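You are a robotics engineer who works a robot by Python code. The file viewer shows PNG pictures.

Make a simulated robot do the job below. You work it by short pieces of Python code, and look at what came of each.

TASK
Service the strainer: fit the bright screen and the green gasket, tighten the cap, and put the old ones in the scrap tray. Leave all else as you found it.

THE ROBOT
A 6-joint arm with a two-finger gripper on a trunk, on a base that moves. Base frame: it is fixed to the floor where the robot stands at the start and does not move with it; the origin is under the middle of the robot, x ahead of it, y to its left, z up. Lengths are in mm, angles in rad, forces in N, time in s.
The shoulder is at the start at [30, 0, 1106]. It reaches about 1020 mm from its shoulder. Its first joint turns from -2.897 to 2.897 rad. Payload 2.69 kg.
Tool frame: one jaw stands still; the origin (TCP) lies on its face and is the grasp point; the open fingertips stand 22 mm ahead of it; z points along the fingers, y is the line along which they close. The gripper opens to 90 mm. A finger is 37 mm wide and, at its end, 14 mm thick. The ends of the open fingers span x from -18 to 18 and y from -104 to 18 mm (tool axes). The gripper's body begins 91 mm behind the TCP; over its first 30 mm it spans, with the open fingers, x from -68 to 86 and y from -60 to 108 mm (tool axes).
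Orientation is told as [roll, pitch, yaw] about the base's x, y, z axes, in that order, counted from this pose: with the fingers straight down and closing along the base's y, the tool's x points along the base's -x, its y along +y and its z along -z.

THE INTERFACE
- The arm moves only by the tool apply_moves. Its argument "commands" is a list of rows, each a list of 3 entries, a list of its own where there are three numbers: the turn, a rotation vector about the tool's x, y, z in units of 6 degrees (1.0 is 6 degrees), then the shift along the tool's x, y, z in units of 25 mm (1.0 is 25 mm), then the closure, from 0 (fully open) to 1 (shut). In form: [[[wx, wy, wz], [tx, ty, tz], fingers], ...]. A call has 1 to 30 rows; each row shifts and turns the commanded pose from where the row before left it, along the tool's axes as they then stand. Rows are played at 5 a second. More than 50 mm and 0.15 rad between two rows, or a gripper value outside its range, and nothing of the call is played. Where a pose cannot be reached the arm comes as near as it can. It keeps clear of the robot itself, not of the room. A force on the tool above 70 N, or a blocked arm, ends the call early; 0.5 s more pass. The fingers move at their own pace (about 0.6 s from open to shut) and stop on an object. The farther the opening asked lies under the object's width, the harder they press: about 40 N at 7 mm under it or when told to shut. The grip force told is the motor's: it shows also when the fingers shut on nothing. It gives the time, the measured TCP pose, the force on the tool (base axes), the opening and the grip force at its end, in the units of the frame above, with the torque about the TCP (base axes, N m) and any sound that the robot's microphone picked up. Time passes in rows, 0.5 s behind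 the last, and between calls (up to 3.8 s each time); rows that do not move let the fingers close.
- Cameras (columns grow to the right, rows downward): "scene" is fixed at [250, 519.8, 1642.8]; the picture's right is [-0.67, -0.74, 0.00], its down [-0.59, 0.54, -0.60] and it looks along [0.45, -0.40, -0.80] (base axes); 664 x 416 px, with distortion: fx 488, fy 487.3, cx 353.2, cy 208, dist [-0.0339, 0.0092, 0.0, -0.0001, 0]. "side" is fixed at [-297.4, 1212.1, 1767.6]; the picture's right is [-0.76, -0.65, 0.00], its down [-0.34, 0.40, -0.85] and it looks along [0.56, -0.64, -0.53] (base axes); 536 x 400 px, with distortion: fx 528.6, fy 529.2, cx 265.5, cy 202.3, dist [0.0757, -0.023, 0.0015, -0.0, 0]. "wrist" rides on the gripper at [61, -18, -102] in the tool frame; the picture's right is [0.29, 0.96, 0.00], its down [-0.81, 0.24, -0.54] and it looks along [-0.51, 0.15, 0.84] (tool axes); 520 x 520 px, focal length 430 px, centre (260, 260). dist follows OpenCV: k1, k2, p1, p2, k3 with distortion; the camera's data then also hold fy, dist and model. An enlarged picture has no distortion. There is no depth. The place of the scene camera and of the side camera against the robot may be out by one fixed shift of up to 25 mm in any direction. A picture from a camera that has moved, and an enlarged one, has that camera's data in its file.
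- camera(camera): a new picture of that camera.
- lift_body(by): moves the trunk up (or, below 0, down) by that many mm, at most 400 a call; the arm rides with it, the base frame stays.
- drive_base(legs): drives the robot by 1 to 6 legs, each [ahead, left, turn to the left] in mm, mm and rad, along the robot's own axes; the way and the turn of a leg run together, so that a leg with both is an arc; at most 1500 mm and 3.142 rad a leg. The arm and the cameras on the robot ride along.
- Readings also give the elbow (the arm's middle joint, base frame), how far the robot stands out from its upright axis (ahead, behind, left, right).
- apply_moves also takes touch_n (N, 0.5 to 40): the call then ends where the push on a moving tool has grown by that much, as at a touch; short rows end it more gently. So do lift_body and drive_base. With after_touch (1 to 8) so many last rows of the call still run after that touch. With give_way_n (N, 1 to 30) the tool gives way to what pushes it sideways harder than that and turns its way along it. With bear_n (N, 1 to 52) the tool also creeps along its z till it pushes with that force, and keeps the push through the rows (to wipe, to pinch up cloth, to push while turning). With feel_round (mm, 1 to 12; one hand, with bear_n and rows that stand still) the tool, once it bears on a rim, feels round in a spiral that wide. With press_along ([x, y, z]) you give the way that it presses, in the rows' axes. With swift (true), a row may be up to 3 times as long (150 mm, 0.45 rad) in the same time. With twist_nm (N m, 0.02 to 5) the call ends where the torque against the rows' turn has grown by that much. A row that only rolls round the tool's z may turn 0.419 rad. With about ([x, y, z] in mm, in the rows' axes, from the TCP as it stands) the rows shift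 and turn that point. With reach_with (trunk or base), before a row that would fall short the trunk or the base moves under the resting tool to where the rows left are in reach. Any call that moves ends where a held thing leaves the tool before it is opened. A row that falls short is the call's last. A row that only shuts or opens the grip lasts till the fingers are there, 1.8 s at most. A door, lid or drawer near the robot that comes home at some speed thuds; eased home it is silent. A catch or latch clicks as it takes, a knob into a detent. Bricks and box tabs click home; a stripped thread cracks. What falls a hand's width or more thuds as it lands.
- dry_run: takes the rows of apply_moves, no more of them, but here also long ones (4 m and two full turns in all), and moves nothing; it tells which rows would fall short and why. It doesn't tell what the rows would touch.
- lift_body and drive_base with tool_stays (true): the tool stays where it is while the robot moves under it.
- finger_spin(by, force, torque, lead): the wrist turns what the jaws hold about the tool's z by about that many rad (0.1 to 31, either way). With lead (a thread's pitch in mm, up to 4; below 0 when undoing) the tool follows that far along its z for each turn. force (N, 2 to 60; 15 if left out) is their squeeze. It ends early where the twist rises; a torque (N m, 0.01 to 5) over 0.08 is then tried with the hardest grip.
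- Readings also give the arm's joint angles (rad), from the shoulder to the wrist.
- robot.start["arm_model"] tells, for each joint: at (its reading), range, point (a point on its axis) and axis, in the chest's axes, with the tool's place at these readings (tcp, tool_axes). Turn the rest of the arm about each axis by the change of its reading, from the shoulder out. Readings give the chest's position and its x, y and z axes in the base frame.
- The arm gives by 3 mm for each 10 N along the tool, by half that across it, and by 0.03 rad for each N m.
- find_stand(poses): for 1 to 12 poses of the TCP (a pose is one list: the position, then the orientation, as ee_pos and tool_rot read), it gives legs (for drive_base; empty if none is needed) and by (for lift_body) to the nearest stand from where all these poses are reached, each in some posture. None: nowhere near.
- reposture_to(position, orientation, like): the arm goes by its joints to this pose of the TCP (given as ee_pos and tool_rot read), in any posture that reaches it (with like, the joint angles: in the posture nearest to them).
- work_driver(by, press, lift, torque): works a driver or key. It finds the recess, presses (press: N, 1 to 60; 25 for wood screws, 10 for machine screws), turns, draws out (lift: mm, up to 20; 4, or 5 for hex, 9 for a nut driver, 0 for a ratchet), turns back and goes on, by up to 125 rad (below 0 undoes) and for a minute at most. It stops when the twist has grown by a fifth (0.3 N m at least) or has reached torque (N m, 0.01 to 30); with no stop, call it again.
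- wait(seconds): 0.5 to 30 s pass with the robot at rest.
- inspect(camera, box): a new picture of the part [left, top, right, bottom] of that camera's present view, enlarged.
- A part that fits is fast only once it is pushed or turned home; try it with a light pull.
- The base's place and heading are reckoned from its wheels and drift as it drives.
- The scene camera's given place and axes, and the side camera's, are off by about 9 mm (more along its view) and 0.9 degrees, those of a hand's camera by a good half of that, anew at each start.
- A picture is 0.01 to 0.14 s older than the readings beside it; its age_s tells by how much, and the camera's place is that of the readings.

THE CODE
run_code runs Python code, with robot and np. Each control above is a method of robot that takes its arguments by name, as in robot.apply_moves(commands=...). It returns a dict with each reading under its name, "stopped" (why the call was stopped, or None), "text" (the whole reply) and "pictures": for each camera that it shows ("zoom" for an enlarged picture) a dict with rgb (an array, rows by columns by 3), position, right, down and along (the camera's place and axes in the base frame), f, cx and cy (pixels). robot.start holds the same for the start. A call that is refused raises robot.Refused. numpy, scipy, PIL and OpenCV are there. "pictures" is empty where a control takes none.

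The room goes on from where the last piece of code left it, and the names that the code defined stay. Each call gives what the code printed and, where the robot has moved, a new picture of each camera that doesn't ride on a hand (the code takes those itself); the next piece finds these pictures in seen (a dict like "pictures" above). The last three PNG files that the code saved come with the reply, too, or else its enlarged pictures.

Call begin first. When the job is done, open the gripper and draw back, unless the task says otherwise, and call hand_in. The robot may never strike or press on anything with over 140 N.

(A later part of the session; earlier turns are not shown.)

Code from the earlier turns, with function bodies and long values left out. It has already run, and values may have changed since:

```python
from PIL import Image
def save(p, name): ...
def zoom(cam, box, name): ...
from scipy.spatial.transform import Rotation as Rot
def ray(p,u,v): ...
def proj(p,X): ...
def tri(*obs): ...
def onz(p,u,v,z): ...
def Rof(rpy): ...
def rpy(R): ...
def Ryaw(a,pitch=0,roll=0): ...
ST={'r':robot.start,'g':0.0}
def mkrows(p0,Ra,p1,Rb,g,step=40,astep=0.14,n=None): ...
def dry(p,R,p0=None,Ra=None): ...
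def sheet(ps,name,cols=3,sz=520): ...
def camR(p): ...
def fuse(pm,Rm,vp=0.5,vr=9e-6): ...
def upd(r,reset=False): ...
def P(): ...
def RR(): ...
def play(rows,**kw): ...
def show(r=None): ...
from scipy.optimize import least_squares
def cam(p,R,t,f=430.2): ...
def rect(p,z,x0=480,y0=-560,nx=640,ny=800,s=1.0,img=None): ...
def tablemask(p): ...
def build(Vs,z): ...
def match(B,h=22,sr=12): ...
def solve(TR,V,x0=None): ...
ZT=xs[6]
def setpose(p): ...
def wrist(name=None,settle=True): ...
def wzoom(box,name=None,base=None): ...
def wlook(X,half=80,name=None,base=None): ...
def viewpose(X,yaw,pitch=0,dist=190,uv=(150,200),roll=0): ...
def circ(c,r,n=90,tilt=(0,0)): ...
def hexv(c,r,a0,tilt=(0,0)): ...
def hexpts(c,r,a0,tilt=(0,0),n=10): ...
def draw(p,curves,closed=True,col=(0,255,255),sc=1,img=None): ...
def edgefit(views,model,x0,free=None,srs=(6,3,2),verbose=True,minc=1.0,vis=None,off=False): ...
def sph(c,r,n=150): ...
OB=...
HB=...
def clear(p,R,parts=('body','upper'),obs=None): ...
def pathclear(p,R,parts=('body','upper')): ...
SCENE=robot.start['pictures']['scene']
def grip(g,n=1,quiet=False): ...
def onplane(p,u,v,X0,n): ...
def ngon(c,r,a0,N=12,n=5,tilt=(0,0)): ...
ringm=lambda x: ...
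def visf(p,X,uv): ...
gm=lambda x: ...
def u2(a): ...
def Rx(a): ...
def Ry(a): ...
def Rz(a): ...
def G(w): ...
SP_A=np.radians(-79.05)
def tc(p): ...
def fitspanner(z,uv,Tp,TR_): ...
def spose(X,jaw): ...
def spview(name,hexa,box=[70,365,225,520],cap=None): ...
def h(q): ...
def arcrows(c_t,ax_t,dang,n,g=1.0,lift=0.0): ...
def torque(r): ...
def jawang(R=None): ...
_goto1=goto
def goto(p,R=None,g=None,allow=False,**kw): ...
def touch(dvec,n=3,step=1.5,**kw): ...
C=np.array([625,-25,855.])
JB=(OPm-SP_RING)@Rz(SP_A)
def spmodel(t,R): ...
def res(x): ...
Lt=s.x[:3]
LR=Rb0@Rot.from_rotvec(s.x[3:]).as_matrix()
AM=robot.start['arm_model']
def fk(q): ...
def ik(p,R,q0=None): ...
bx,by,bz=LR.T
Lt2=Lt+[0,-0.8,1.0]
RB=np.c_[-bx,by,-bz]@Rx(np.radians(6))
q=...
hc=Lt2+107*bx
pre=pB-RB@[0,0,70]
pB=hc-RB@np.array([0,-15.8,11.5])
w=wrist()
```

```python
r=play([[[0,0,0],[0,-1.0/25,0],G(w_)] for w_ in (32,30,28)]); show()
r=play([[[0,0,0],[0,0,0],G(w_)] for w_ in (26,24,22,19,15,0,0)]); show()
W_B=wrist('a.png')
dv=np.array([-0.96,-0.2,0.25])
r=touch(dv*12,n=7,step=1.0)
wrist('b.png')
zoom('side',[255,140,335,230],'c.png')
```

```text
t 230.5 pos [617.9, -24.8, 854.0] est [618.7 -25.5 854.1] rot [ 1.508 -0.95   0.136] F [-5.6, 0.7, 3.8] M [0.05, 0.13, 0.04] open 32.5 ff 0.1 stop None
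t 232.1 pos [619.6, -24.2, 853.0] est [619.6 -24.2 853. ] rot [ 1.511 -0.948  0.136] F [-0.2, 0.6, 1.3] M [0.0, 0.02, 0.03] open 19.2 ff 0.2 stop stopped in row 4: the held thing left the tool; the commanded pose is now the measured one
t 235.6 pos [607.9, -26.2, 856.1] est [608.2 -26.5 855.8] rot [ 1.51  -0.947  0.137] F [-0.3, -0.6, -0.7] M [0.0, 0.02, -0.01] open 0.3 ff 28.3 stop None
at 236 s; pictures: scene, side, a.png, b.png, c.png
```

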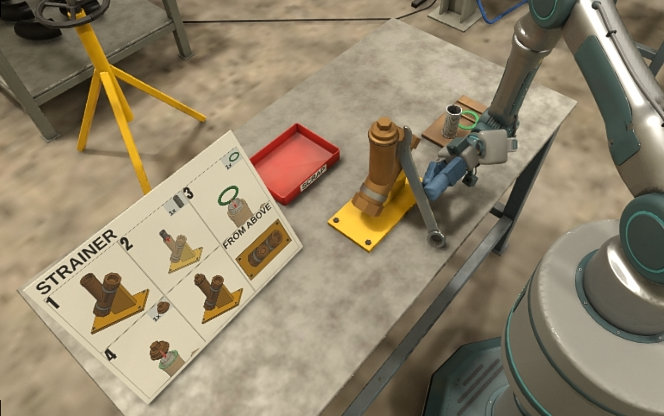

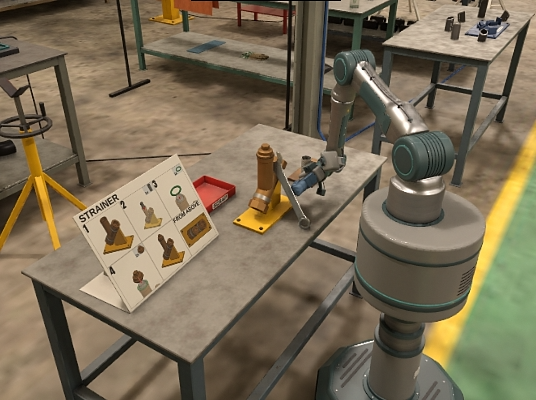

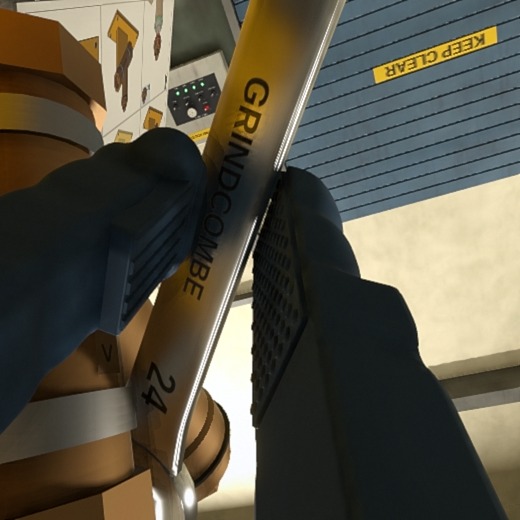

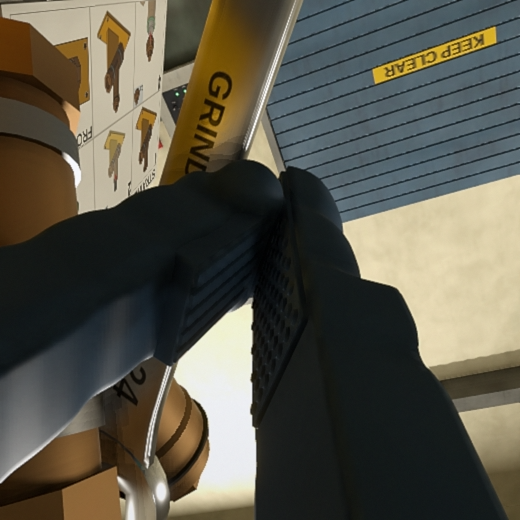

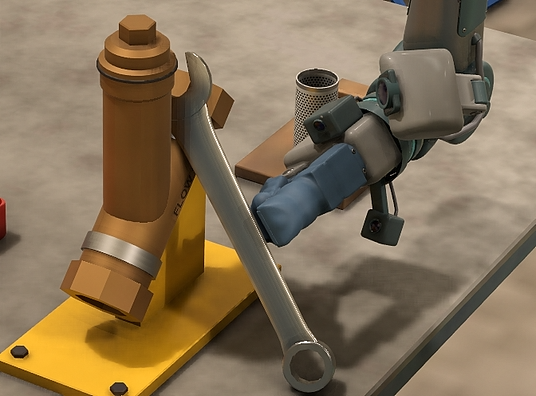

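```python
_play0=play
def play(rows,allow=False,**kw):
    r=_play0(rows,**kw)
    if r['stopped'] and not allow and not ST.get('ingoto'):
        show(r); raise RuntimeError('stopped: '+r['stopped'])
    return r
def goto(p,R=None,g=None,allow=False,**kw):
    ST['ingoto']=True
    try: r=_goto1(p,R,g,**kw)
    finally: ST['ingoto']=False
    if r['stopped'] and not allow: raise RuntimeError('stopped: '+r['stopped'])
    return r
goto(P()-RR()@[0,0,15],step=1.5)
zoom('side',[255,140,335,230],'a.png')
```

```text
t 238.4 pos [607.7, -41.9, 856.7] est [609.2 -41.7 856.6] rot [ 1.508 -0.947  0.137] F [-0.1, 0.0, 0.1] M [0.0, -0.03, 0.0] open 0.3 ff 27.9 stop None
at 238 s; pictures: scene, side, a.png
```

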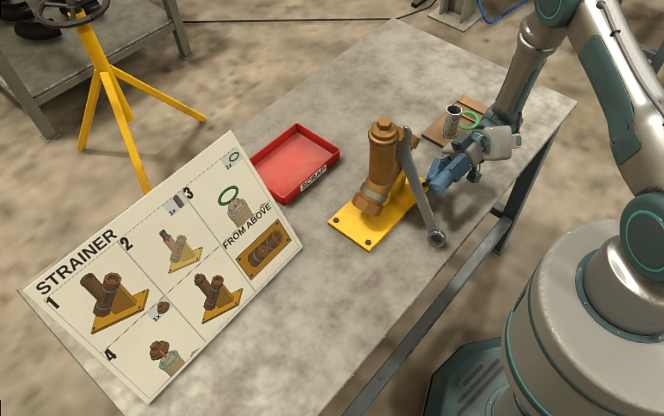

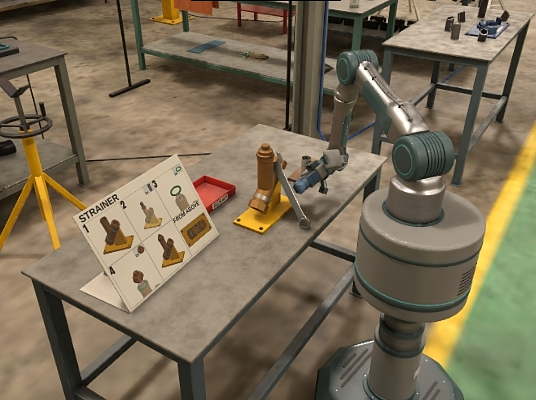

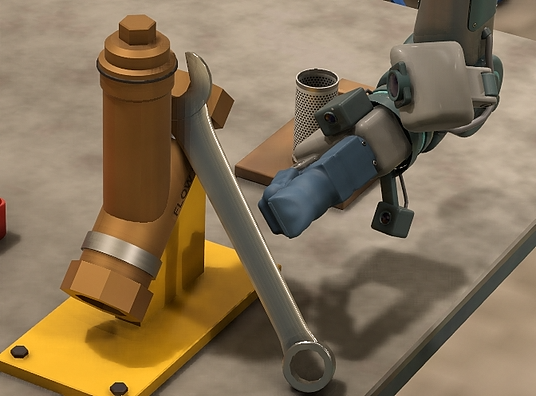

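```python
goto(P()-RR()@[0,0,45]+[-10,0,15],step=8)
grip(G(60),2)
b0=wrist(); 
goto([587,-110,970],step=20,fingers=True)
p,R=viewpose(C+[20,0,10],1.5,pitch=-0.5,dist=340,uv=(150,215)); goto(p,R,g=0,fingers=True); b1=wrist()
RC=np.array([555,0,759.]); HC=np.array([690,-15,955.])
ZB=[wlook(RC,half=50,base=b1),wlook(HC,half=70,base=b1)]
goto([560,-150,1080],Ryaw(0.3),fingers=True)
p,R=viewpose(C+[0,10,0],-0.1,dist=330,uv=(150,215)); goto(p,R,fingers=True); b2=wrist()
ZB+=[wlook(RC,half=50,base=b2),wlook(HC,half=70,base=b2)]
sheet(ZB[:2]+[b0]+ZB[2:]+[b2],'a.png')
```

```text
t 240.1 pos [601.5, -85.9, 874.3] est [602.7 -86.4 873.5] rot [ 1.508 -0.947  0.137] F [-0.2, 0.5, 0.0] M [0.04, 0.02, -0.02] open 0.3 ff 27.6 stop None
t 241.2 pos [601.6, -85.7, 874.8] est [602.5 -86.2 873.8] rot [ 1.508 -0.947  0.137] F [0.4, 0.2, 0.3] M [-0.02, -0.01, 0.02] open 60.1 ff 0.0 stop None
t 243.3 pos [585.8, -110.1, 970.2] est [ 586.6 -110.   970.1] rot [ 1.509 -0.946  0.137] F [-0.7, 0.0, -0.1] M [0.01, 0.02, -0.04] open 60.1 ff 0.1 stop None
t 245.5 pos [576.9, -210.2, 986.1] est [ 577.4 -210.2  985.7] rot [ 0.    -0.5    1.498] F [0.3, -0.5, 0.2] M [0.03, -0.03, 0.01] open 89.9 ff 0.2 stop None
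t 248.7 pos [559.1, -148.7, 1081.1] est [ 559.5 -149.2 1080.7] rot [-0.001  0.001  0.301] F [0.1, 0.2, 0.5] M [0.0, -0.02, 0.0] open 89.9 ff 0.1 stop None
t 250.9 pos [526.5, 47.1, 1042.3] est [ 526.6   47.3 1042.4] rot [-0.     0.    -0.099] F [0.2, 0.6, 0.5] M [0.06, 0.0, -0.01] open 89.9 ff 0.0 stop None
at 251 s; pictures: scene, side, a.png
```

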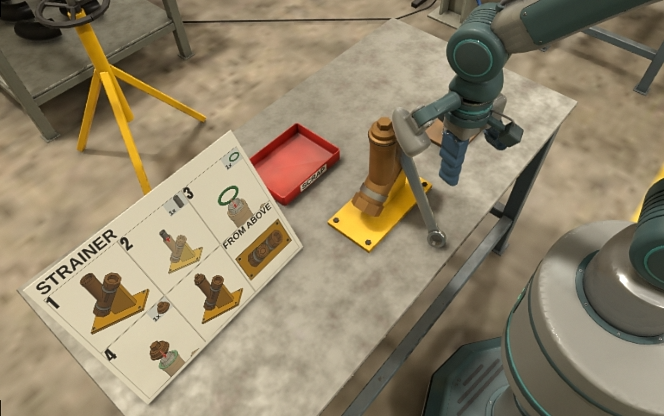

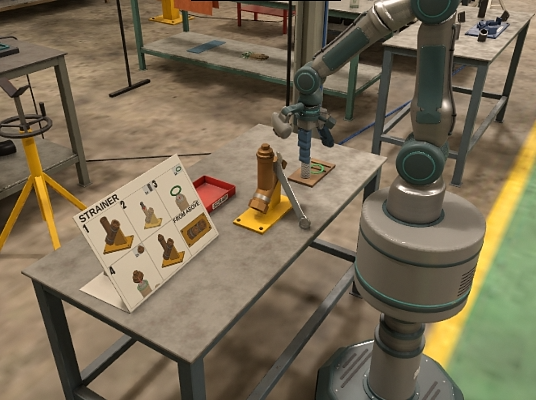

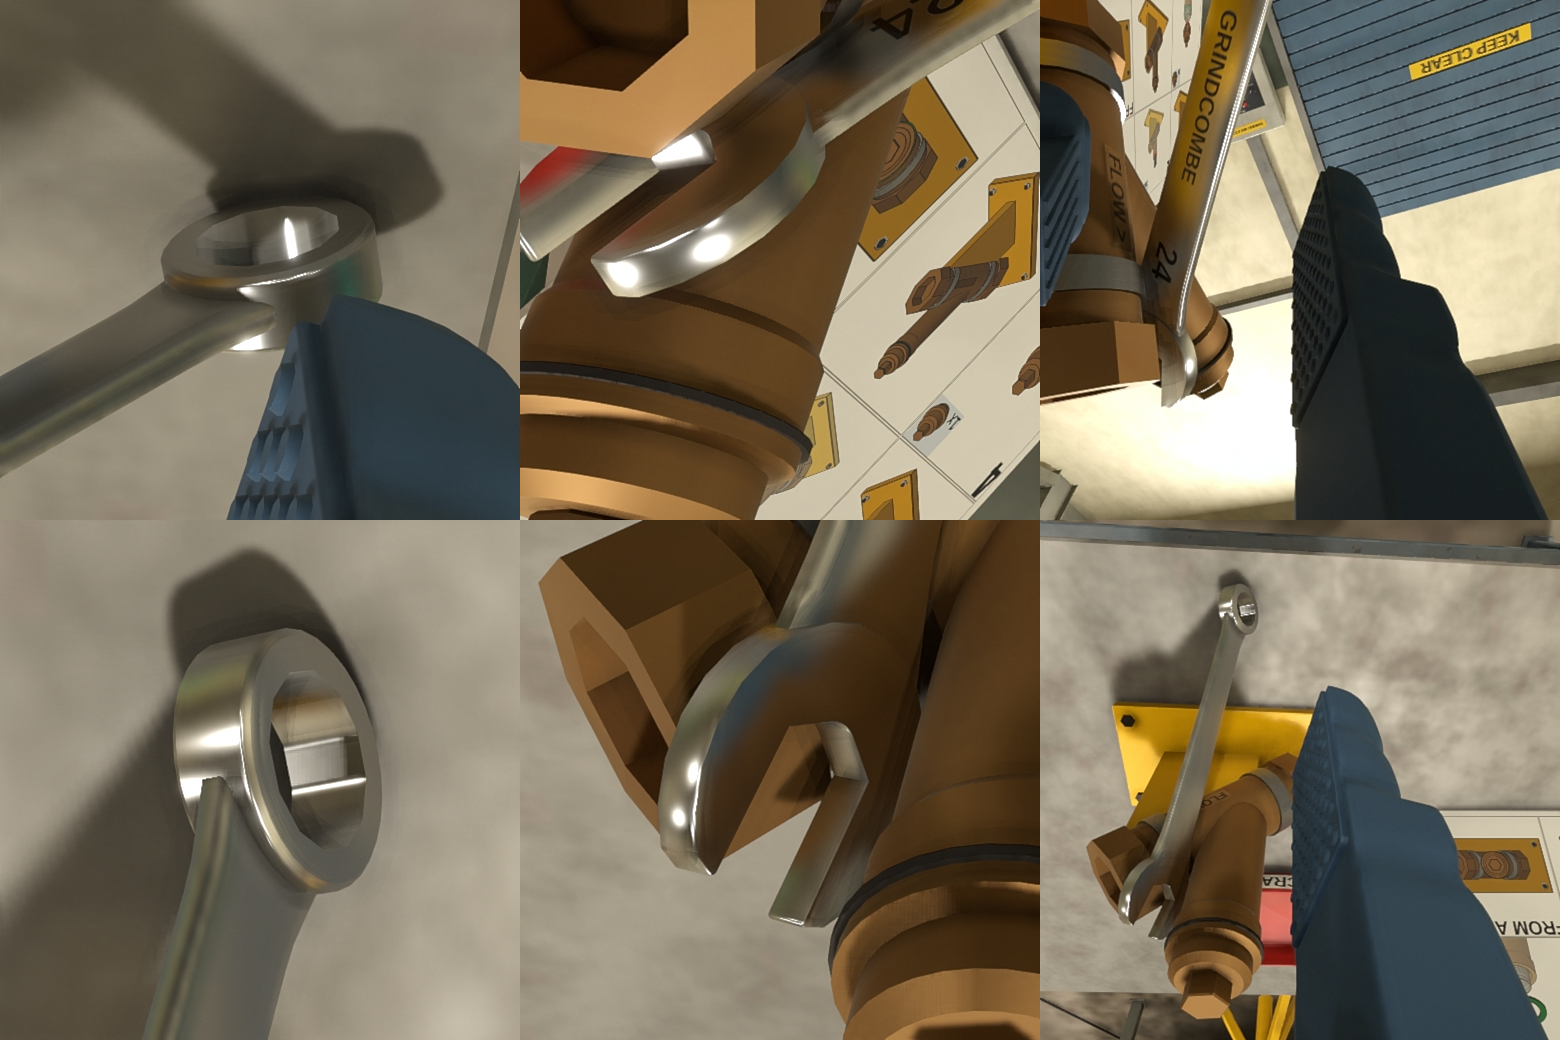

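```python
m=np.array([1,1,-1])
ob=[(ZB[0],[0,0,6.5],(268,237)),(ZB[2],[0,0,-6.5],(318,248)),(ZB[3],JB[3]*m,(193,353)),(ZB[3],JB[2]*m,(270,207)),(ZB[3],JB[1]*m,(346,260)),(ZB[3],JB[1],(313,257)),(ZB[3],JB[0]*m,(283,405)),(ZB[3],JB[0],(250,397)),(ZB[1],JB[3],(72,259))]
Rb0=LR.copy()
s=least_squares(res:=lambda x:np.concatenate([proj(p,x[:3]+Rb0@Rot.from_rotvec(x[3:]).as_matrix()@np.array(b))[0]-uv for p,b,uv in ob]),np.r_[RC,0.5,0,0]); print(s.x,s.fun)
Lt=s.x[:3]; LR=Rb0@Rot.from_rotvec(s.x[3:]).as_matrix(); print(LR)
sheet([draw(p,spmodel(Lt,LR),col=(255,0,0)) for p in ZB[:2]+[b0]+ZB[2:]+[b2]],'a.png')
```

```text
[552.827   3.221 759.156   0.421  -0.169  -0.005] [-8.127  2.762 -2.006 -5.067  2.183 -1.056 -0.086 -2.365  2.699  1.675 -1.362 -2.618  1.084 -0.536 -3.865 -2.157 -3.447  2.654]
[[ 0.629 -0.677  0.382]
 [-0.077 -0.543 -0.836]
 [ 0.773  0.497 -0.394]]
at 251 s; pictures: a.png
```

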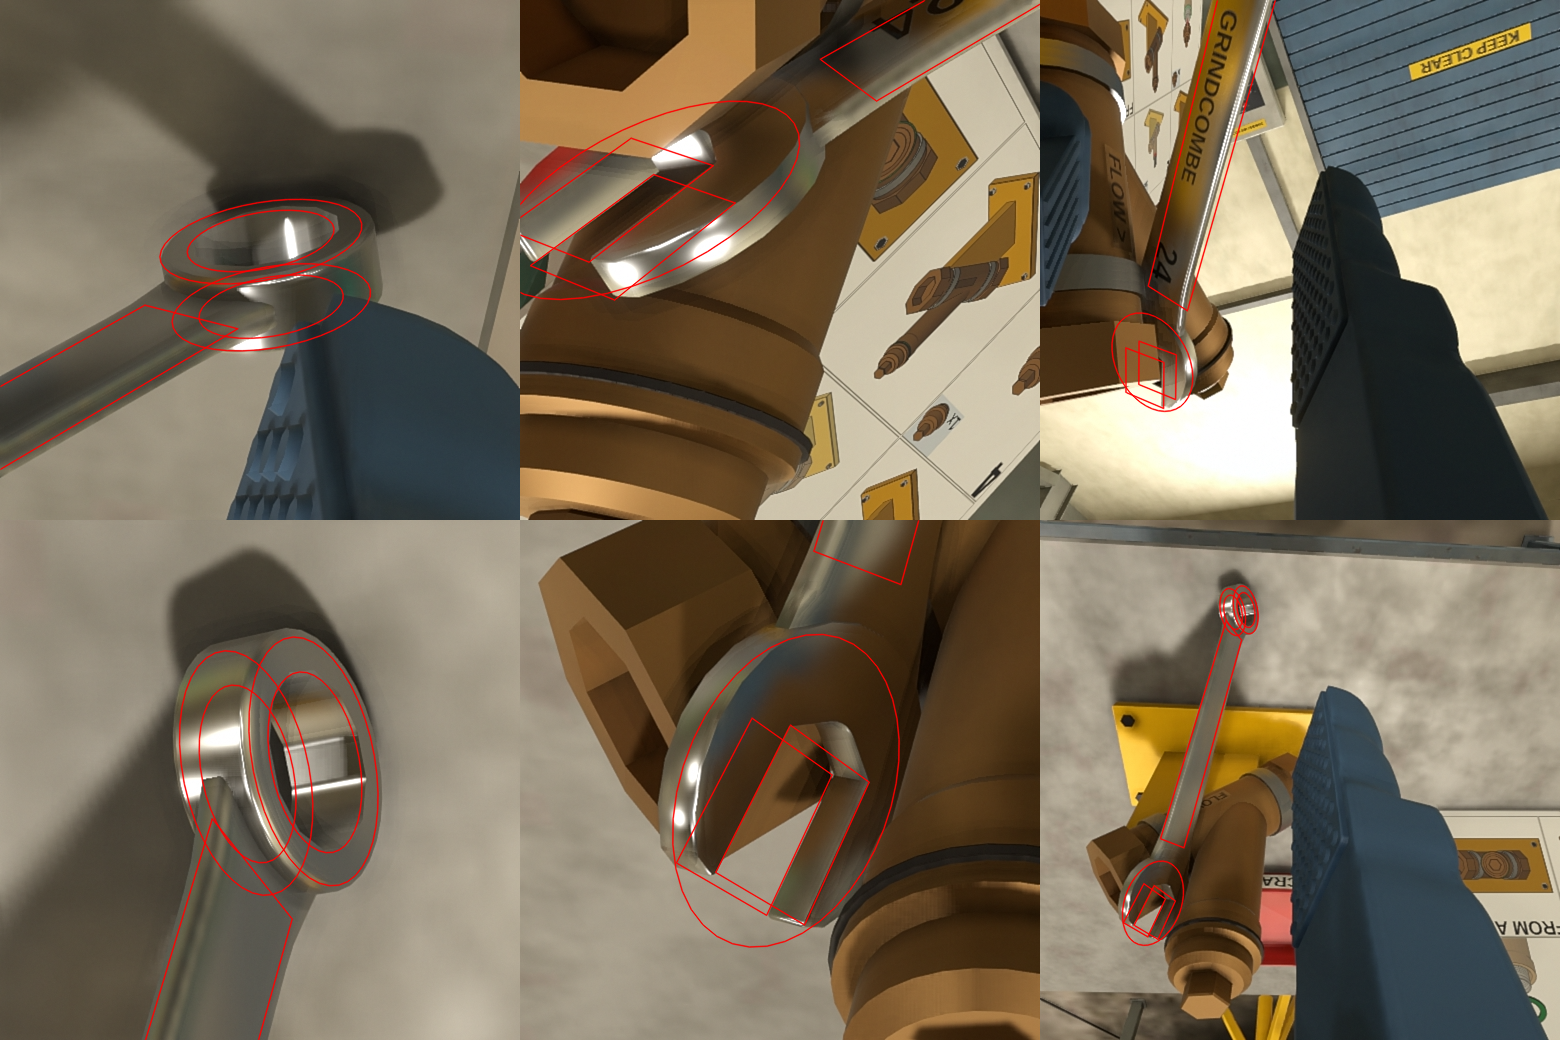

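```python
bx,by,bz=LR.T
RA=np.c_[bx,bz,-by]
hc=Lt+124*bx
pA=hc-RA@np.array([0,-7.5,4.5])
print(pA,rpy(RA),clear(pA,RA,('body','upper','fix')))
q=ST['r']['joint angles']
Rmid=Ryaw(1.7)
for pp,R_ in (([520,-100,1050],Ryaw(0.8)),([520,-100,1050],Rmid),(pA-RA@[0,0,90]+[0,0,50],RA),(pA-RA@[0,0,50],RA),(pA,RA),(pA+[-40,-30,100],RA),([600,-280,900],Ryaw(np.radians(101))),([600,-280,770],Ryaw(np.radians(101)))):
    q=ik(np.array(pp),R_,q); print(q,fk(q)[2][[3,5,6]].round(0).tolist(),clear(np.array(pp),R_))
```

```text
[630.698 -14.996 854.323] [-0.67   0.884  3.02 ] (14.2, 'pipe', 'fix')
[ 0.167 -0.055 -0.     2.376  0.002  0.821 -0.968] [[223.0, -50.0, 1514.0], [520.0, -100.0, 1288.0], [520.0, -100.0, 1218.0]] (179.4, 'leg', 'body')
[ 0.167 -0.055 -0.     2.376  0.002  0.821 -1.868] [[223.0, -50.0, 1514.0], [520.0, -100.0, 1288.0], [520.0, -100.0, 1218.0]] (173.8, 'leg', 'body')
[ 0.624  0.504 -0.     2.693 -1.271 -1.067 -2.729] [[393.0, -182.0, 1443.0], [409.0, -193.0, 1067.0], [456.0, -155.0, 1033.0]] (177.9, 'leg', 'body')
[ 0.495  0.771 -0.     2.61  -1.063 -1.157 -2.91 ] [[480.0, -195.0, 1371.0], [436.0, -171.0, 997.0], [483.0, -133.0, 963.0]] (120.7, 'pipe', 'body')
[ 0.352  0.849 -0.     2.532 -0.932 -1.185 -2.889] [[516.0, -161.0, 1346.0], [470.0, -144.0, 973.0], [517.0, -106.0, 938.0]] (70.8, 'pipe', 'body')
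[ 0.516  0.485  0.     2.675 -1.184 -1.058 -2.688] [[401.0, -158.0, 1448.0], [430.0, -174.0, 1073.0], [477.0, -136.0, 1038.0]] (154.7, 'leg', 'body')
[ 0.533  0.515 -0.     2.098 -3.14  -0.531  0.844] [[408.0, -166.0, 1441.0], [600.0, -280.0, 1138.0], [600.0, -280.0, 1068.0]] (157.7, 'pipe', 'body')
[ 0.533  0.809  0.     2.068 -3.138 -0.267  0.842] [[482.0, -210.0, 1359.0], [600.0, -280.0, 1008.0], [600.0, -280.0, 938.0]] (66.9, 'screen', 'upper')
at 251 s; pictures: none, as the robot has not moved
```

```python
phi=np.radians(27)
za=-by*np.cos(phi)-bx*np.sin(phi); ya=-bz; RA=np.c_[np.cross(ya,za),ya,za]
hc=Lt+124*bx
pA=hc-RA@np.array([0,-9,4.0])
HB['mov']=([-19,-66,-91],[19,-20,22])
print(pA,rpy(RA),clear(pA,RA,('body','upper','fix','mov')))
HB['mov']=([-19,-104,-91],[19,-20,22])
q=ST['r']['joint angles']
Redge=np.c_[u2(SP_A),[0,0,1.],np.cross(u2(SP_A),[0,0,1.])]
Rput=Redge@LR.T@RA; print(rpy(Rput))
for pp,R_ in ((pA-RA@[0,0,120],RA),(pA-RA@[0,0,50],RA),(pA,RA),(pA+[-30,0,100],RA),([600,-280,900],Rput),([600,-280,770],Rput)):
    q=ik(np.array(pp),R_,q); print(q,fk(q)[2][[3,5,6]].round(0).tolist(),clear(np.array(pp),R_))
print(dry(pA-RA@[0,0,120],RA))
```

```text
[626.174  -0.83  861.758] [ 0.46  -0.482  0.203] (15.7, 'pipe', 'mov')
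[ 0.     0.471 -1.38 ]
[ 0.426  0.316 -0.     2.454  1.223  0.698 -1.841] [[355.0, -115.0, 1480.0], [513.0, -187.0, 1146.0], [535.0, -150.0, 1090.0]] (126.6, 'leg', 'body')
[ 0.303  0.486 -0.     2.438  1.524  0.633 -2.072] [[420.0, -114.0, 1447.0], [535.0, -150.0, 1090.0], [557.0, -114.0, 1035.0]] (67.9, 'leg', 'body')
[ 0.219  0.611 -0.     2.401  1.729  0.623 -2.224] [[465.0, -105.0, 1417.0], [551.0, -124.0, 1051.0], [573.0, -88.0, 995.0]] (29.3, 'pipe', 'body')
[ 0.24   0.284  0.     2.489  1.376  0.633 -1.814] [[353.0, -83.0, 1485.0], [521.0, -124.0, 1151.0], [543.0, -88.0, 1095.0]] (90.1, 'leg', 'body')
[0.686 0.688 0.    1.844 0.35  1.014 0.447] [[429.0, -229.0, 1396.0], [621.0, -386.0, 1112.0], [614.0, -355.0, 1050.0]] (141.7, 'screen', 'body')
[0.685 0.95  0.    1.793 0.411 0.817 0.348] [[479.0, -270.0, 1311.0], [621.0, -386.0, 982.0], [614.0, -355.0, 920.0]] (30.9, 'screen', 'body')
every row is in reach
at 251 s; pictures: scene, side
```

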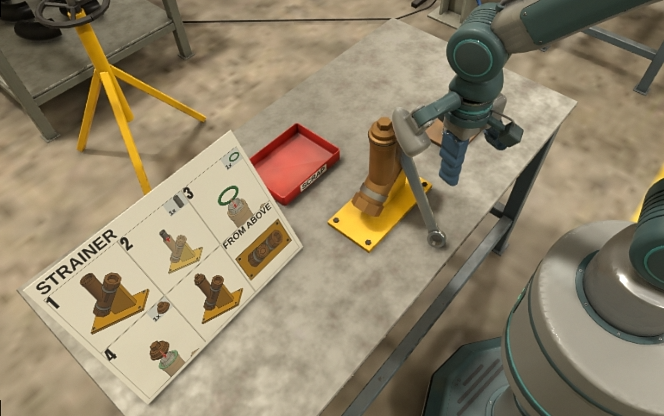

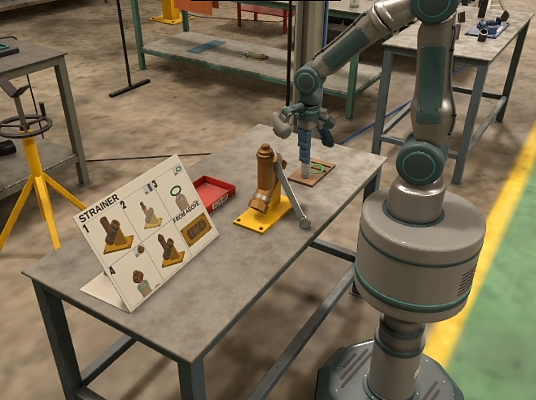

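```python
goto(pA-RA@[0,0,130],RA,g=G(22),step=25,astep=0.1)
goto(pA-RA@[0,0,45],RA,step=5,touch_n=4)
w=wrist()
Image.fromarray(draw(w,spmodel(Lt,LR),sc=2,col=(255,0,0))).save('a.png')
zoom('side',[245,125,345,235],'b.png'); zoom('scene',[360,100,490,250],'c.png')
```

```text
t 254.2 pos [585.0, -67.8, 964.5] est [585.  -68.  964.7] rot [ 0.461 -0.482  0.202] F [-0.4, -0.4, -0.9] M [0.0, -0.01, 0.01] open 21.6 ff 0.0 stop None
t 258.0 pos [610.4, -26.0, 897.2] est [611.2 -25.  897.4] rot [ 0.46  -0.482  0.203] F [-0.1, -0.1, -0.3] M [0.04, 0.01, 0.03] open 21.6 ff 0.0 stop None
at 258 s; pictures: scene, side, a.png, b.png, c.png
```

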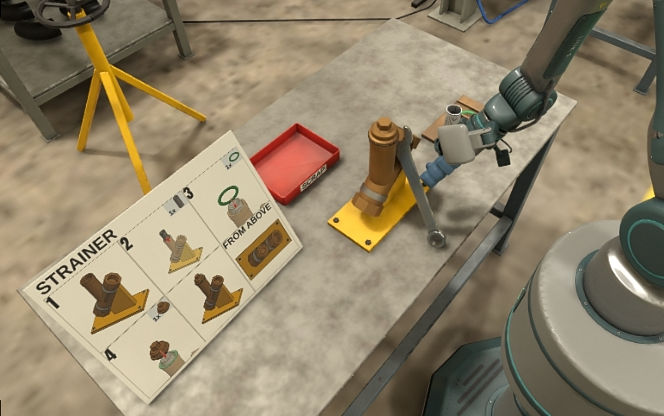

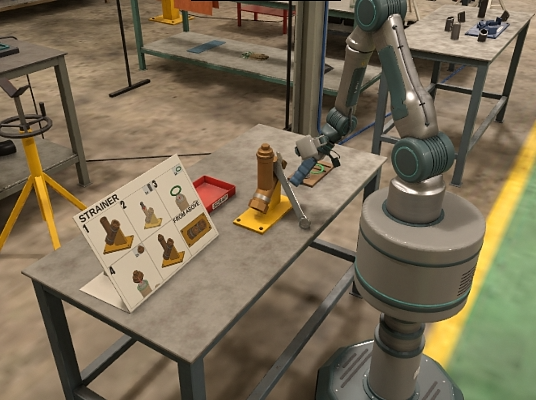

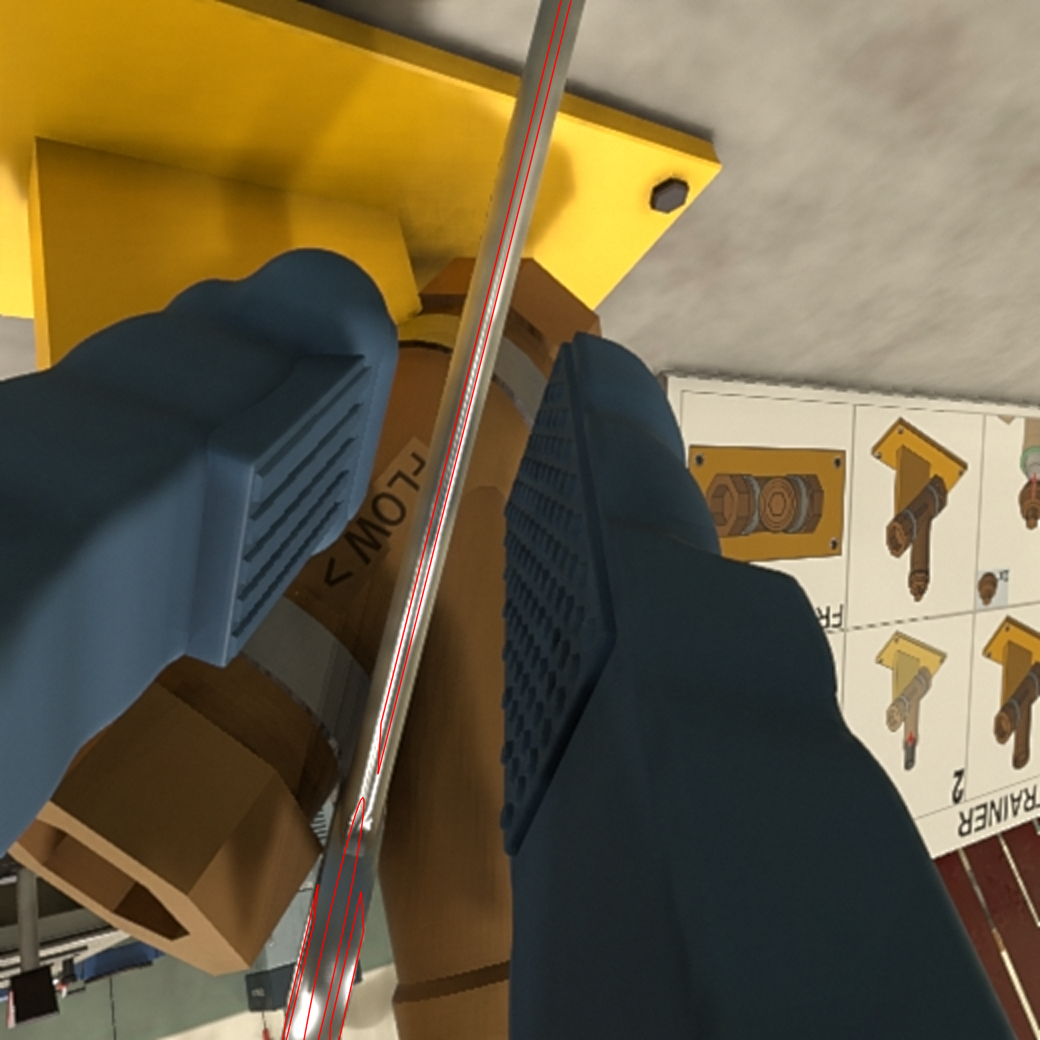

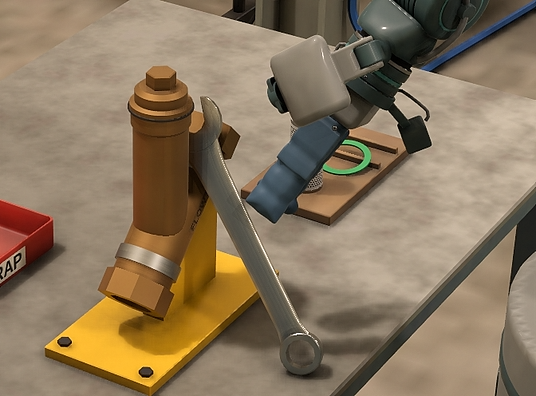

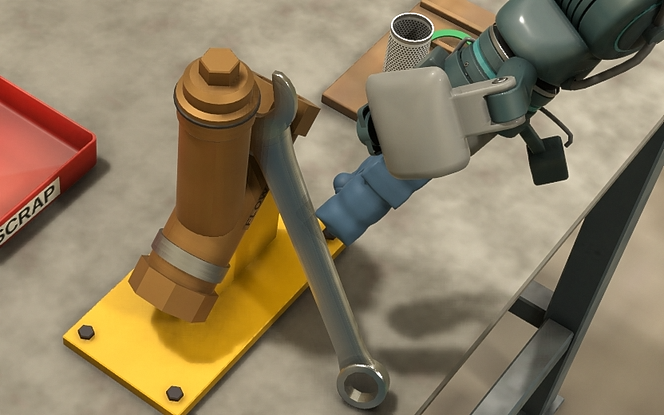

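```python
goto(pA,RA,step=2.5,touch_n=2.5)
goto(P()+RA@[0,-3.3,0],RA,step=1,touch_n=2)
w0=wrist()
r=play([[[0,0,0],[0,0,0],G(w_)] for w_ in (16,12,8,4,0,0)]); show()
W_A=wrist()
sheet([draw(w0,spmodel(Lt,LR),col=(255,0,0)),draw(W_A,spmodel(Lt,LR),col=(255,0,0))],'a.png',cols=2)
zoom('side',[245,125,345,235],'b.png')
```

```text
t 262.6 pos [626.1, -0.2, 861.3] est [626.2  -0.7 861.6] rot [ 0.46  -0.482  0.203] F [0.1, -0.2, -1.0] M [0.02, -0.03, 0.02] open 21.6 ff 0.1 stop None
t 263.9 pos [627.4, -3.1, 860.1] est [627.4  -3.4 860.3] rot [ 0.461 -0.482  0.202] F [1.1, -0.6, 0.2] M [-0.01, 0.04, 0.02] open 21.6 ff 0.0 stop None
t 266.5 pos [627.2, -3.3, 860.1] est [627.2  -3.3 860.2] rot [ 0.461 -0.482  0.2  ] F [0.6, -1.4, 0.4] M [0.26, 0.24, -0.26] open 7.4 ff 29.3 stop None
at 267 s; pictures: scene, side, a.png, b.png
```

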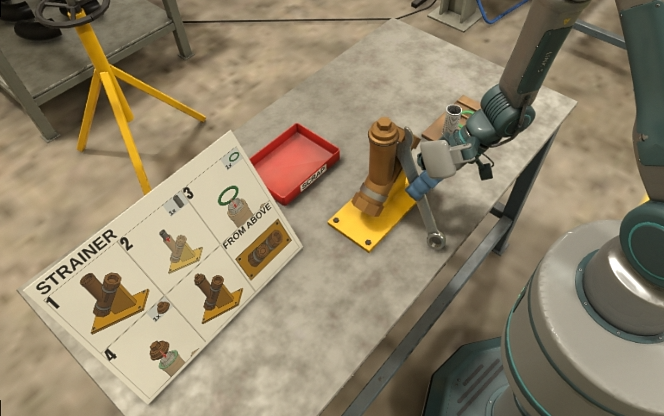

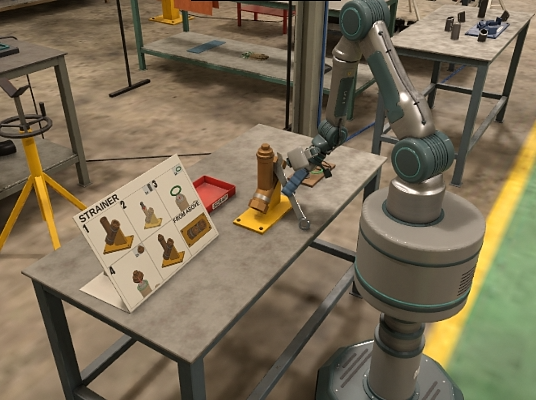

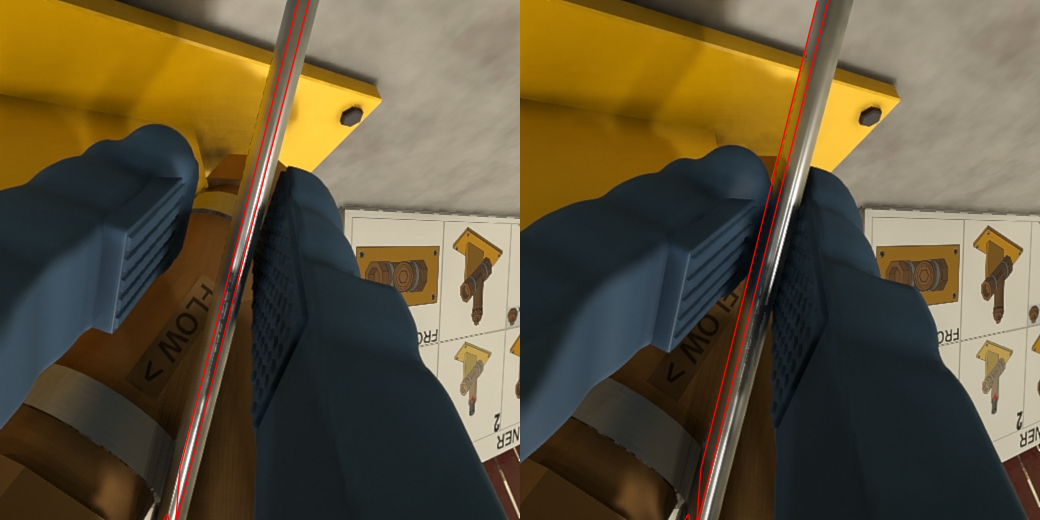

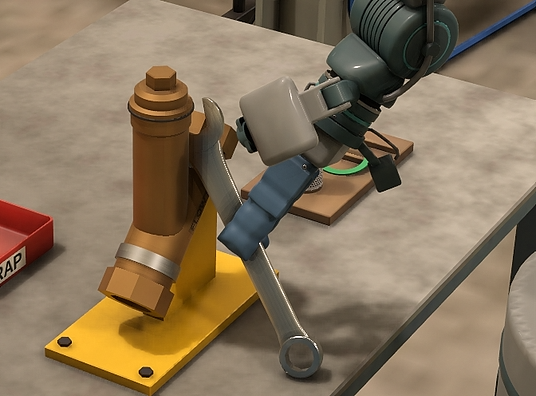

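```python
pA1,RA1=P(),RR()
r=touch(by*12,n=8,step=1.0)
if not r['stopped']:
    r=touch(by*35,n=6,step=2.0)
upd(robot.wait(seconds=0.5)); show()
w=wrist('a.png')
zoom('side',[245,115,345,235],'b.png'); zoom('scene',[360,90,500,250],'c.png')
```

```text
t 269.8 pos [618.5, -10.5, 866.0] est [619.  -10.  866.1] rot [ 0.463 -0.48   0.198] F [-0.6, -0.4, -2.7] M [-0.04, 0.01, 0.04] open 7.4 ff 28.5 stop None
t 274.0 pos [594.3, -28.2, 882.3] est [595.1 -28.8 883.3] rot [ 0.463 -0.48   0.198] F [-0.2, 0.8, -2.8] M [-0.02, -0.01, -0.01] open 7.4 ff 28.1 stop None
t 274.5 pos [594.2, -28.2, 882.2] est [595.1 -28.8 883.3] rot [ 0.463 -0.48   0.198] F [-0.5, -0.5, -2.8] M [-0.03, 0.03, -0.01] open 7.4 ff 27.9 stop None
at 275 s; pictures: scene, side, a.png, b.png, c.png
```

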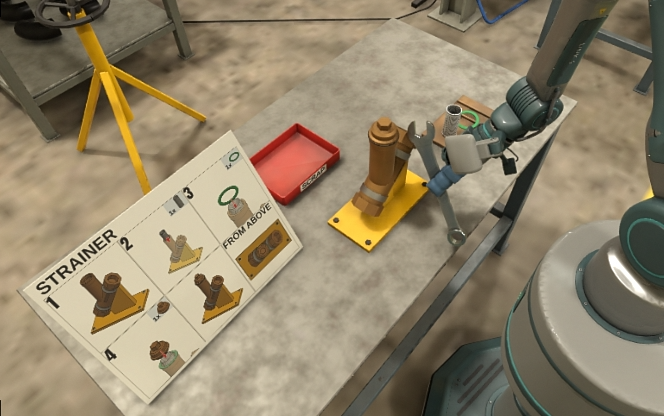

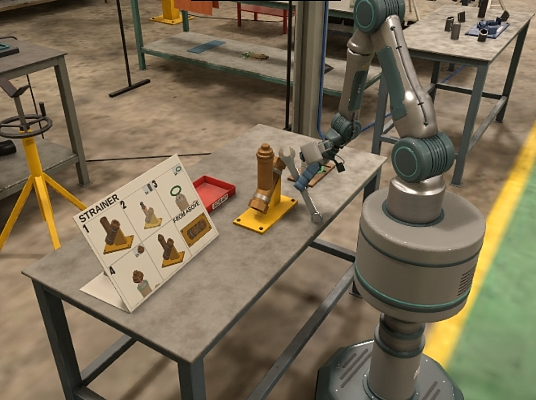

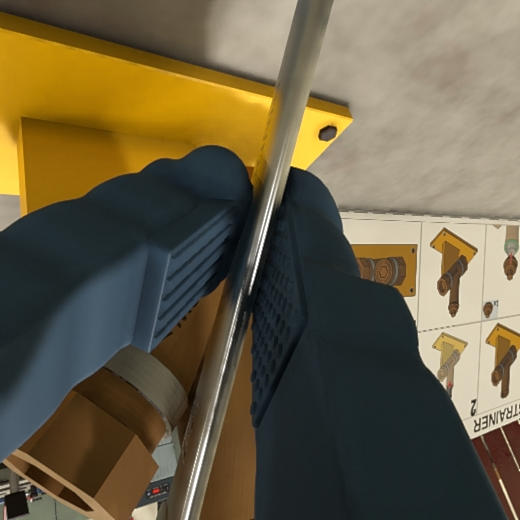

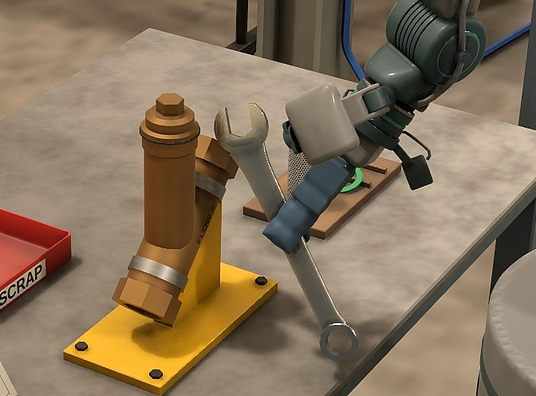

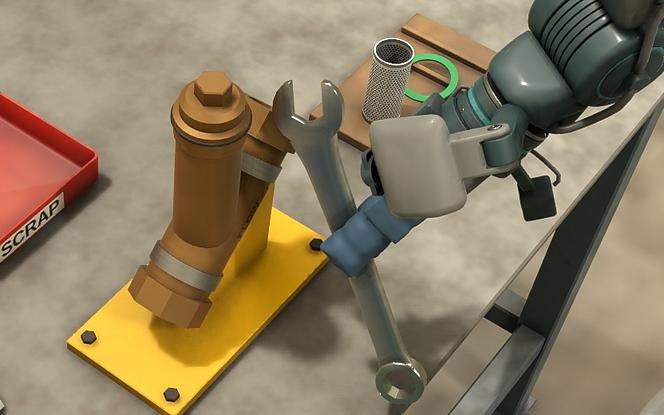

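```python
Bt=RA1.T@(Lt-2.0*bz-pA1); BR=RA1.T@LR
ex=u2(SP_A); Rl=Rot.from_rotvec(ex*np.radians(-13)).as_matrix()
Re=Rl@Redge@Rz(np.radians(1.8)); print(Re)
piv=np.array([612,-385,ZT])
ringc=piv-124*ex+Re[:,1]*19.5+[0,0,1.4]
Rp=Re@BR.T; pp=ringc-Rp@Bt; print(pp,rpy(Rp),clear(pp,Rp))
for nm,l in dict(tipA=[16,0,22],tipB=[-16,0,22],tipC=[16,12,20],hous=[35,108,-91],hous2=[35,135,-105],cam=[-68,0,-91]).items(): print(nm,pp+Rp@np.array(l))
print('corner',onz(SCENE,577,101,740))
goto(P()+[-5,-70,50],step=12,touch_n=6)
goto([585,-290,930],Rp,step=15,astep=0.07)
goto(pp+[0,0,60],Rp,step=20)
show(); zoom('side',[290,110,400,220],'b.png'); zoom('scene',[450,40,600,180],'c.png'); wrist('a.png')
```

```text
[[ 0.197  0.215 -0.957]
 [-0.98   0.074 -0.185]
 [ 0.031  0.974  0.225]]
[ 621.762 -383.745  767.156] [-0.251  0.426 -1.49 ] (46.1, 'screen', 'body')
tipA [ 614.423 -360.882  754.37 ]
tipB [ 616.783 -389.921  741.135]
tipC [ 626.469 -359.471  753.422]
hous [ 748.029 -366.962  837.475]
hous2 [ 777.792 -367.389  843.719]
cam [ 652.251 -479.961  819.288]
corner [ 611.591 -650.531  740.   ]
t 279.0 pos [589.9, -99.7, 931.6] est [590.1 -99.2 932.8] rot [ 0.462 -0.48   0.199] F [0.1, 0.3, -1.9] M [0.0, 0.02, -0.03] open 7.4 ff 28.0 stop None
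t 285.3 pos [584.9, -290.5, 930.0] est [ 584.9 -290.4  930. ] rot [-0.255  0.425 -1.491] F [0.1, 1.2, -2.4] M [0.02, -0.01, 0.04] open 7.4 ff 28.1 stop None
t 287.4 pos [622.8, -382.8, 828.2] est [ 622.4 -383.2  827.8] rot [-0.251  0.425 -1.489] F [-1.0, 0.9, -2.4] M [-0.01, 0.01, 0.02] open 7.4 ff 28.7 stop None
t 287.4 pos [622.8, -382.8, 828.2] est [ 622.4 -383.2  827.8] rot [-0.251  0.425 -1.489] F [-1.0, 0.9, -2.4] M [-0.01, 0.01, 0.02] open 7.4 ff 28.7 stop None
at 288 s; pictures: scene, side, b.png, c.png, a.png
```

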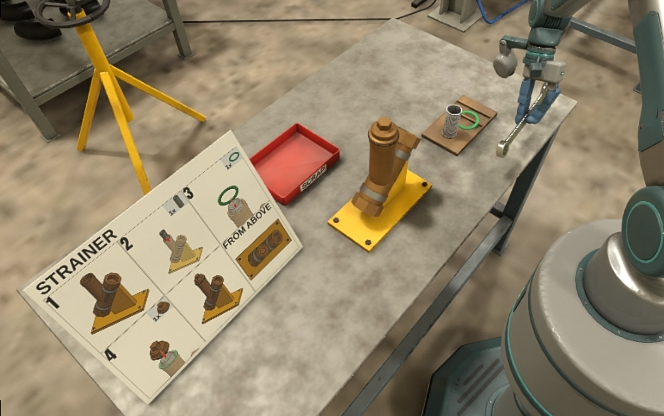

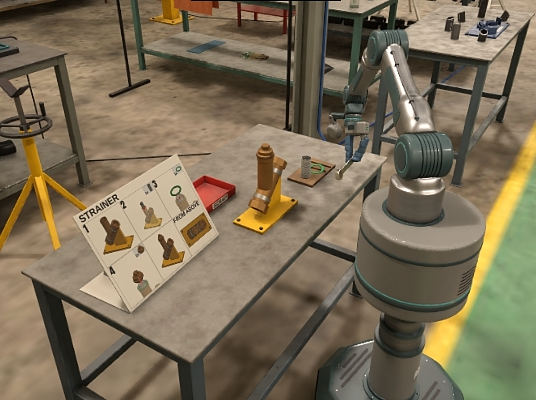

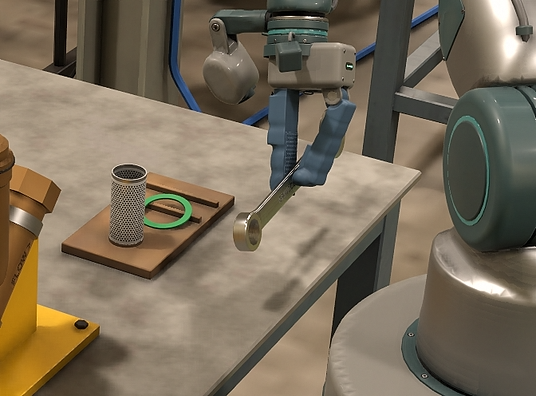

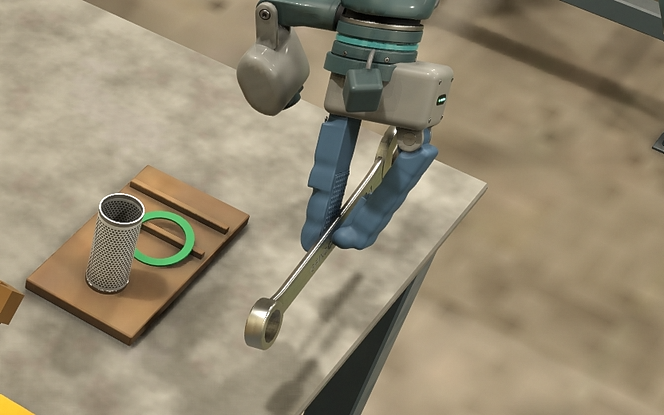

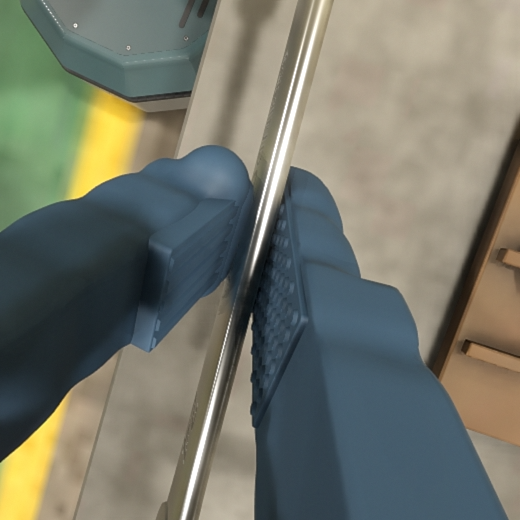

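```python
goto(pp+[0,0,12],Rp,step=10,touch_n=4)
r=touch([0,0,-16],n=3,step=0.8)
upd(robot.wait(seconds=0.5)); show()
grip(G(12),2); grip(G(18),2); 
w=wrist('a.png'); zoom('side',[310,150,380,210],'b.png'); zoom('scene',[470,80,570,170],'c.png')
```

```text
t 290.3 pos [622.0, -383.9, 779.0] est [ 621.8 -383.8  779.1] rot [-0.25   0.427 -1.489] F [0.3, 0.6, -2.4] M [0.02, -0.03, 0.01] open 7.4 ff 28.3 stop None
t 294.4 pos [623.6, -383.7, 766.2] est [ 623.6 -383.7  766.2] rot [-0.246  0.429 -1.487] F [-0.1, 1.6, -0.8] M [0.02, -0.01, 0.0] open 7.4 ff 28.4 stop stopped in row 18: the force on the tool changed by as much as was asked; the commanded pose now lies on the row's line, as far along as the tool got
t 294.9 pos [623.6, -383.7, 766.2] est [ 623.6 -383.7  766.2] rot [-0.246  0.429 -1.487] F [-0.3, 0.9, -2.0] M [0.01, 0.01, 0.02] open 7.4 ff 28.3 stop None
t 295.7 pos [622.0, -383.3, 766.4] est [ 622.8 -383.5  766.3] rot [-0.246  0.429 -1.487] F [-0.6, 0.1, 1.3] M [-0.03, -0.03, -0.03] open 11.7 ff 0.3 stop None
t 296.5 pos [621.8, -383.4, 766.9] est [ 622.5 -383.5  766.5] rot [-0.247  0.43  -1.488] F [-1.1, -0.5, 2.0] M [-0.01, 0.01, -0.01] open 17.3 ff 0.0 stop None
at 297 s; pictures: scene, side, a.png, b.png, c.png
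```

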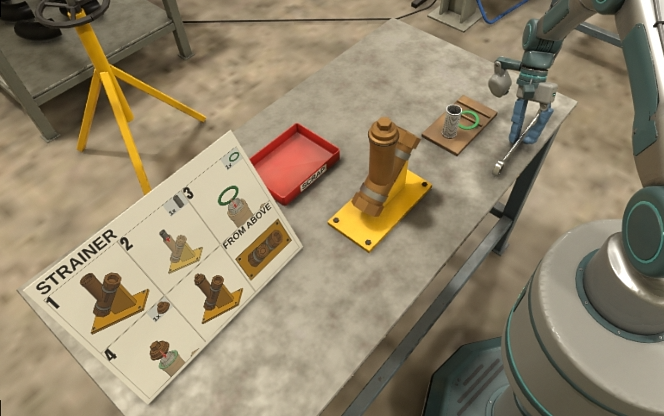

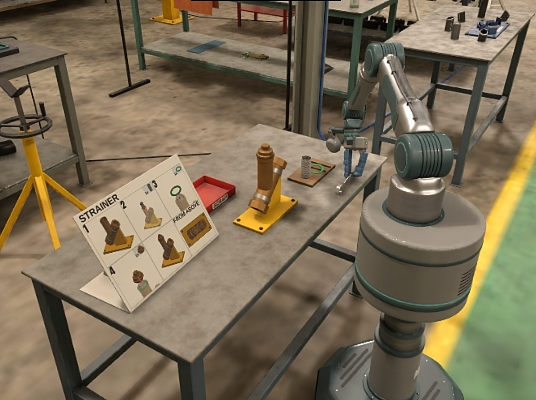

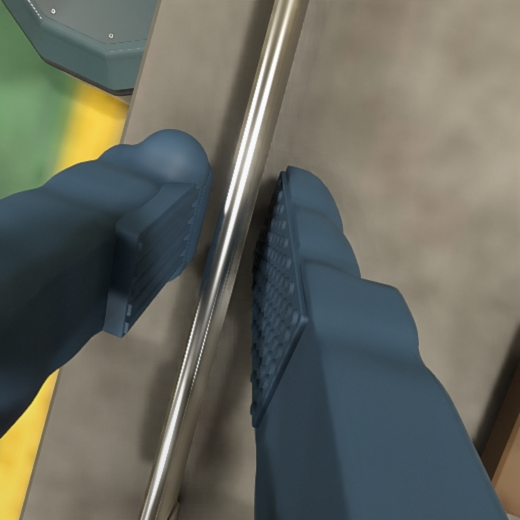

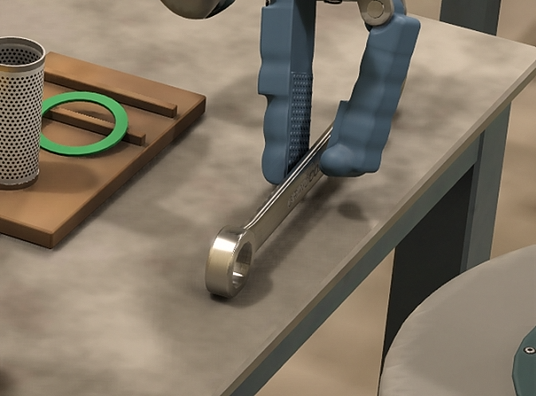

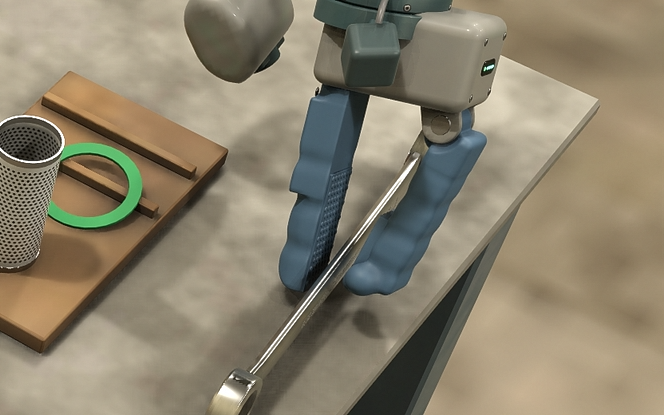

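```python
ey=u2(SP_A+np.pi/2)
goto(P()+[0,0,1.3])
goto(P()+ey*13,step=1.0,touch_n=6)
w1=wrist()
grip(G(28),2)
goto(P()+ey*10,step=1.0,touch_n=6)
w2=wrist()
sheet([w1,w2],'a.png',cols=2); zoom('side',[310,150,380,210],'b.png'); zoom('scene',[470,80,570,170],'c.png')
```

```text
t 297.7 pos [623.0, -383.2, 768.7] est [ 622.4 -383.4  768.1] rot [-0.247  0.43  -1.486] F [-0.1, 0.5, -0.4] M [0.02, 0.0, 0.03] open 17.3 ff 0.0 stop None
t 301.0 pos [633.2, -381.2, 767.3] est [ 634.8 -381.   767.9] rot [-0.247  0.43  -1.486] F [1.0, -0.5, -0.4] M [-0.01, 0.0, 0.03] open 17.3 ff 0.1 stop None
t 302.2 pos [633.3, -381.3, 767.8] est [ 634.5 -381.   768.1] rot [-0.247  0.43  -1.486] F [0.9, -0.4, -0.8] M [0.01, 0.02, -0.01] open 27.7 ff 0.1 stop None
t 304.7 pos [644.9, -378.7, 768.9] est [ 644.4 -379.1  768.2] rot [-0.247  0.43  -1.486] F [0.0, 0.3, 0.1] M [-0.01, -0.03, 0.01] open 27.7 ff 0.1 stop None
at 305 s; pictures: scene, side, a.png, b.png, c.png
```

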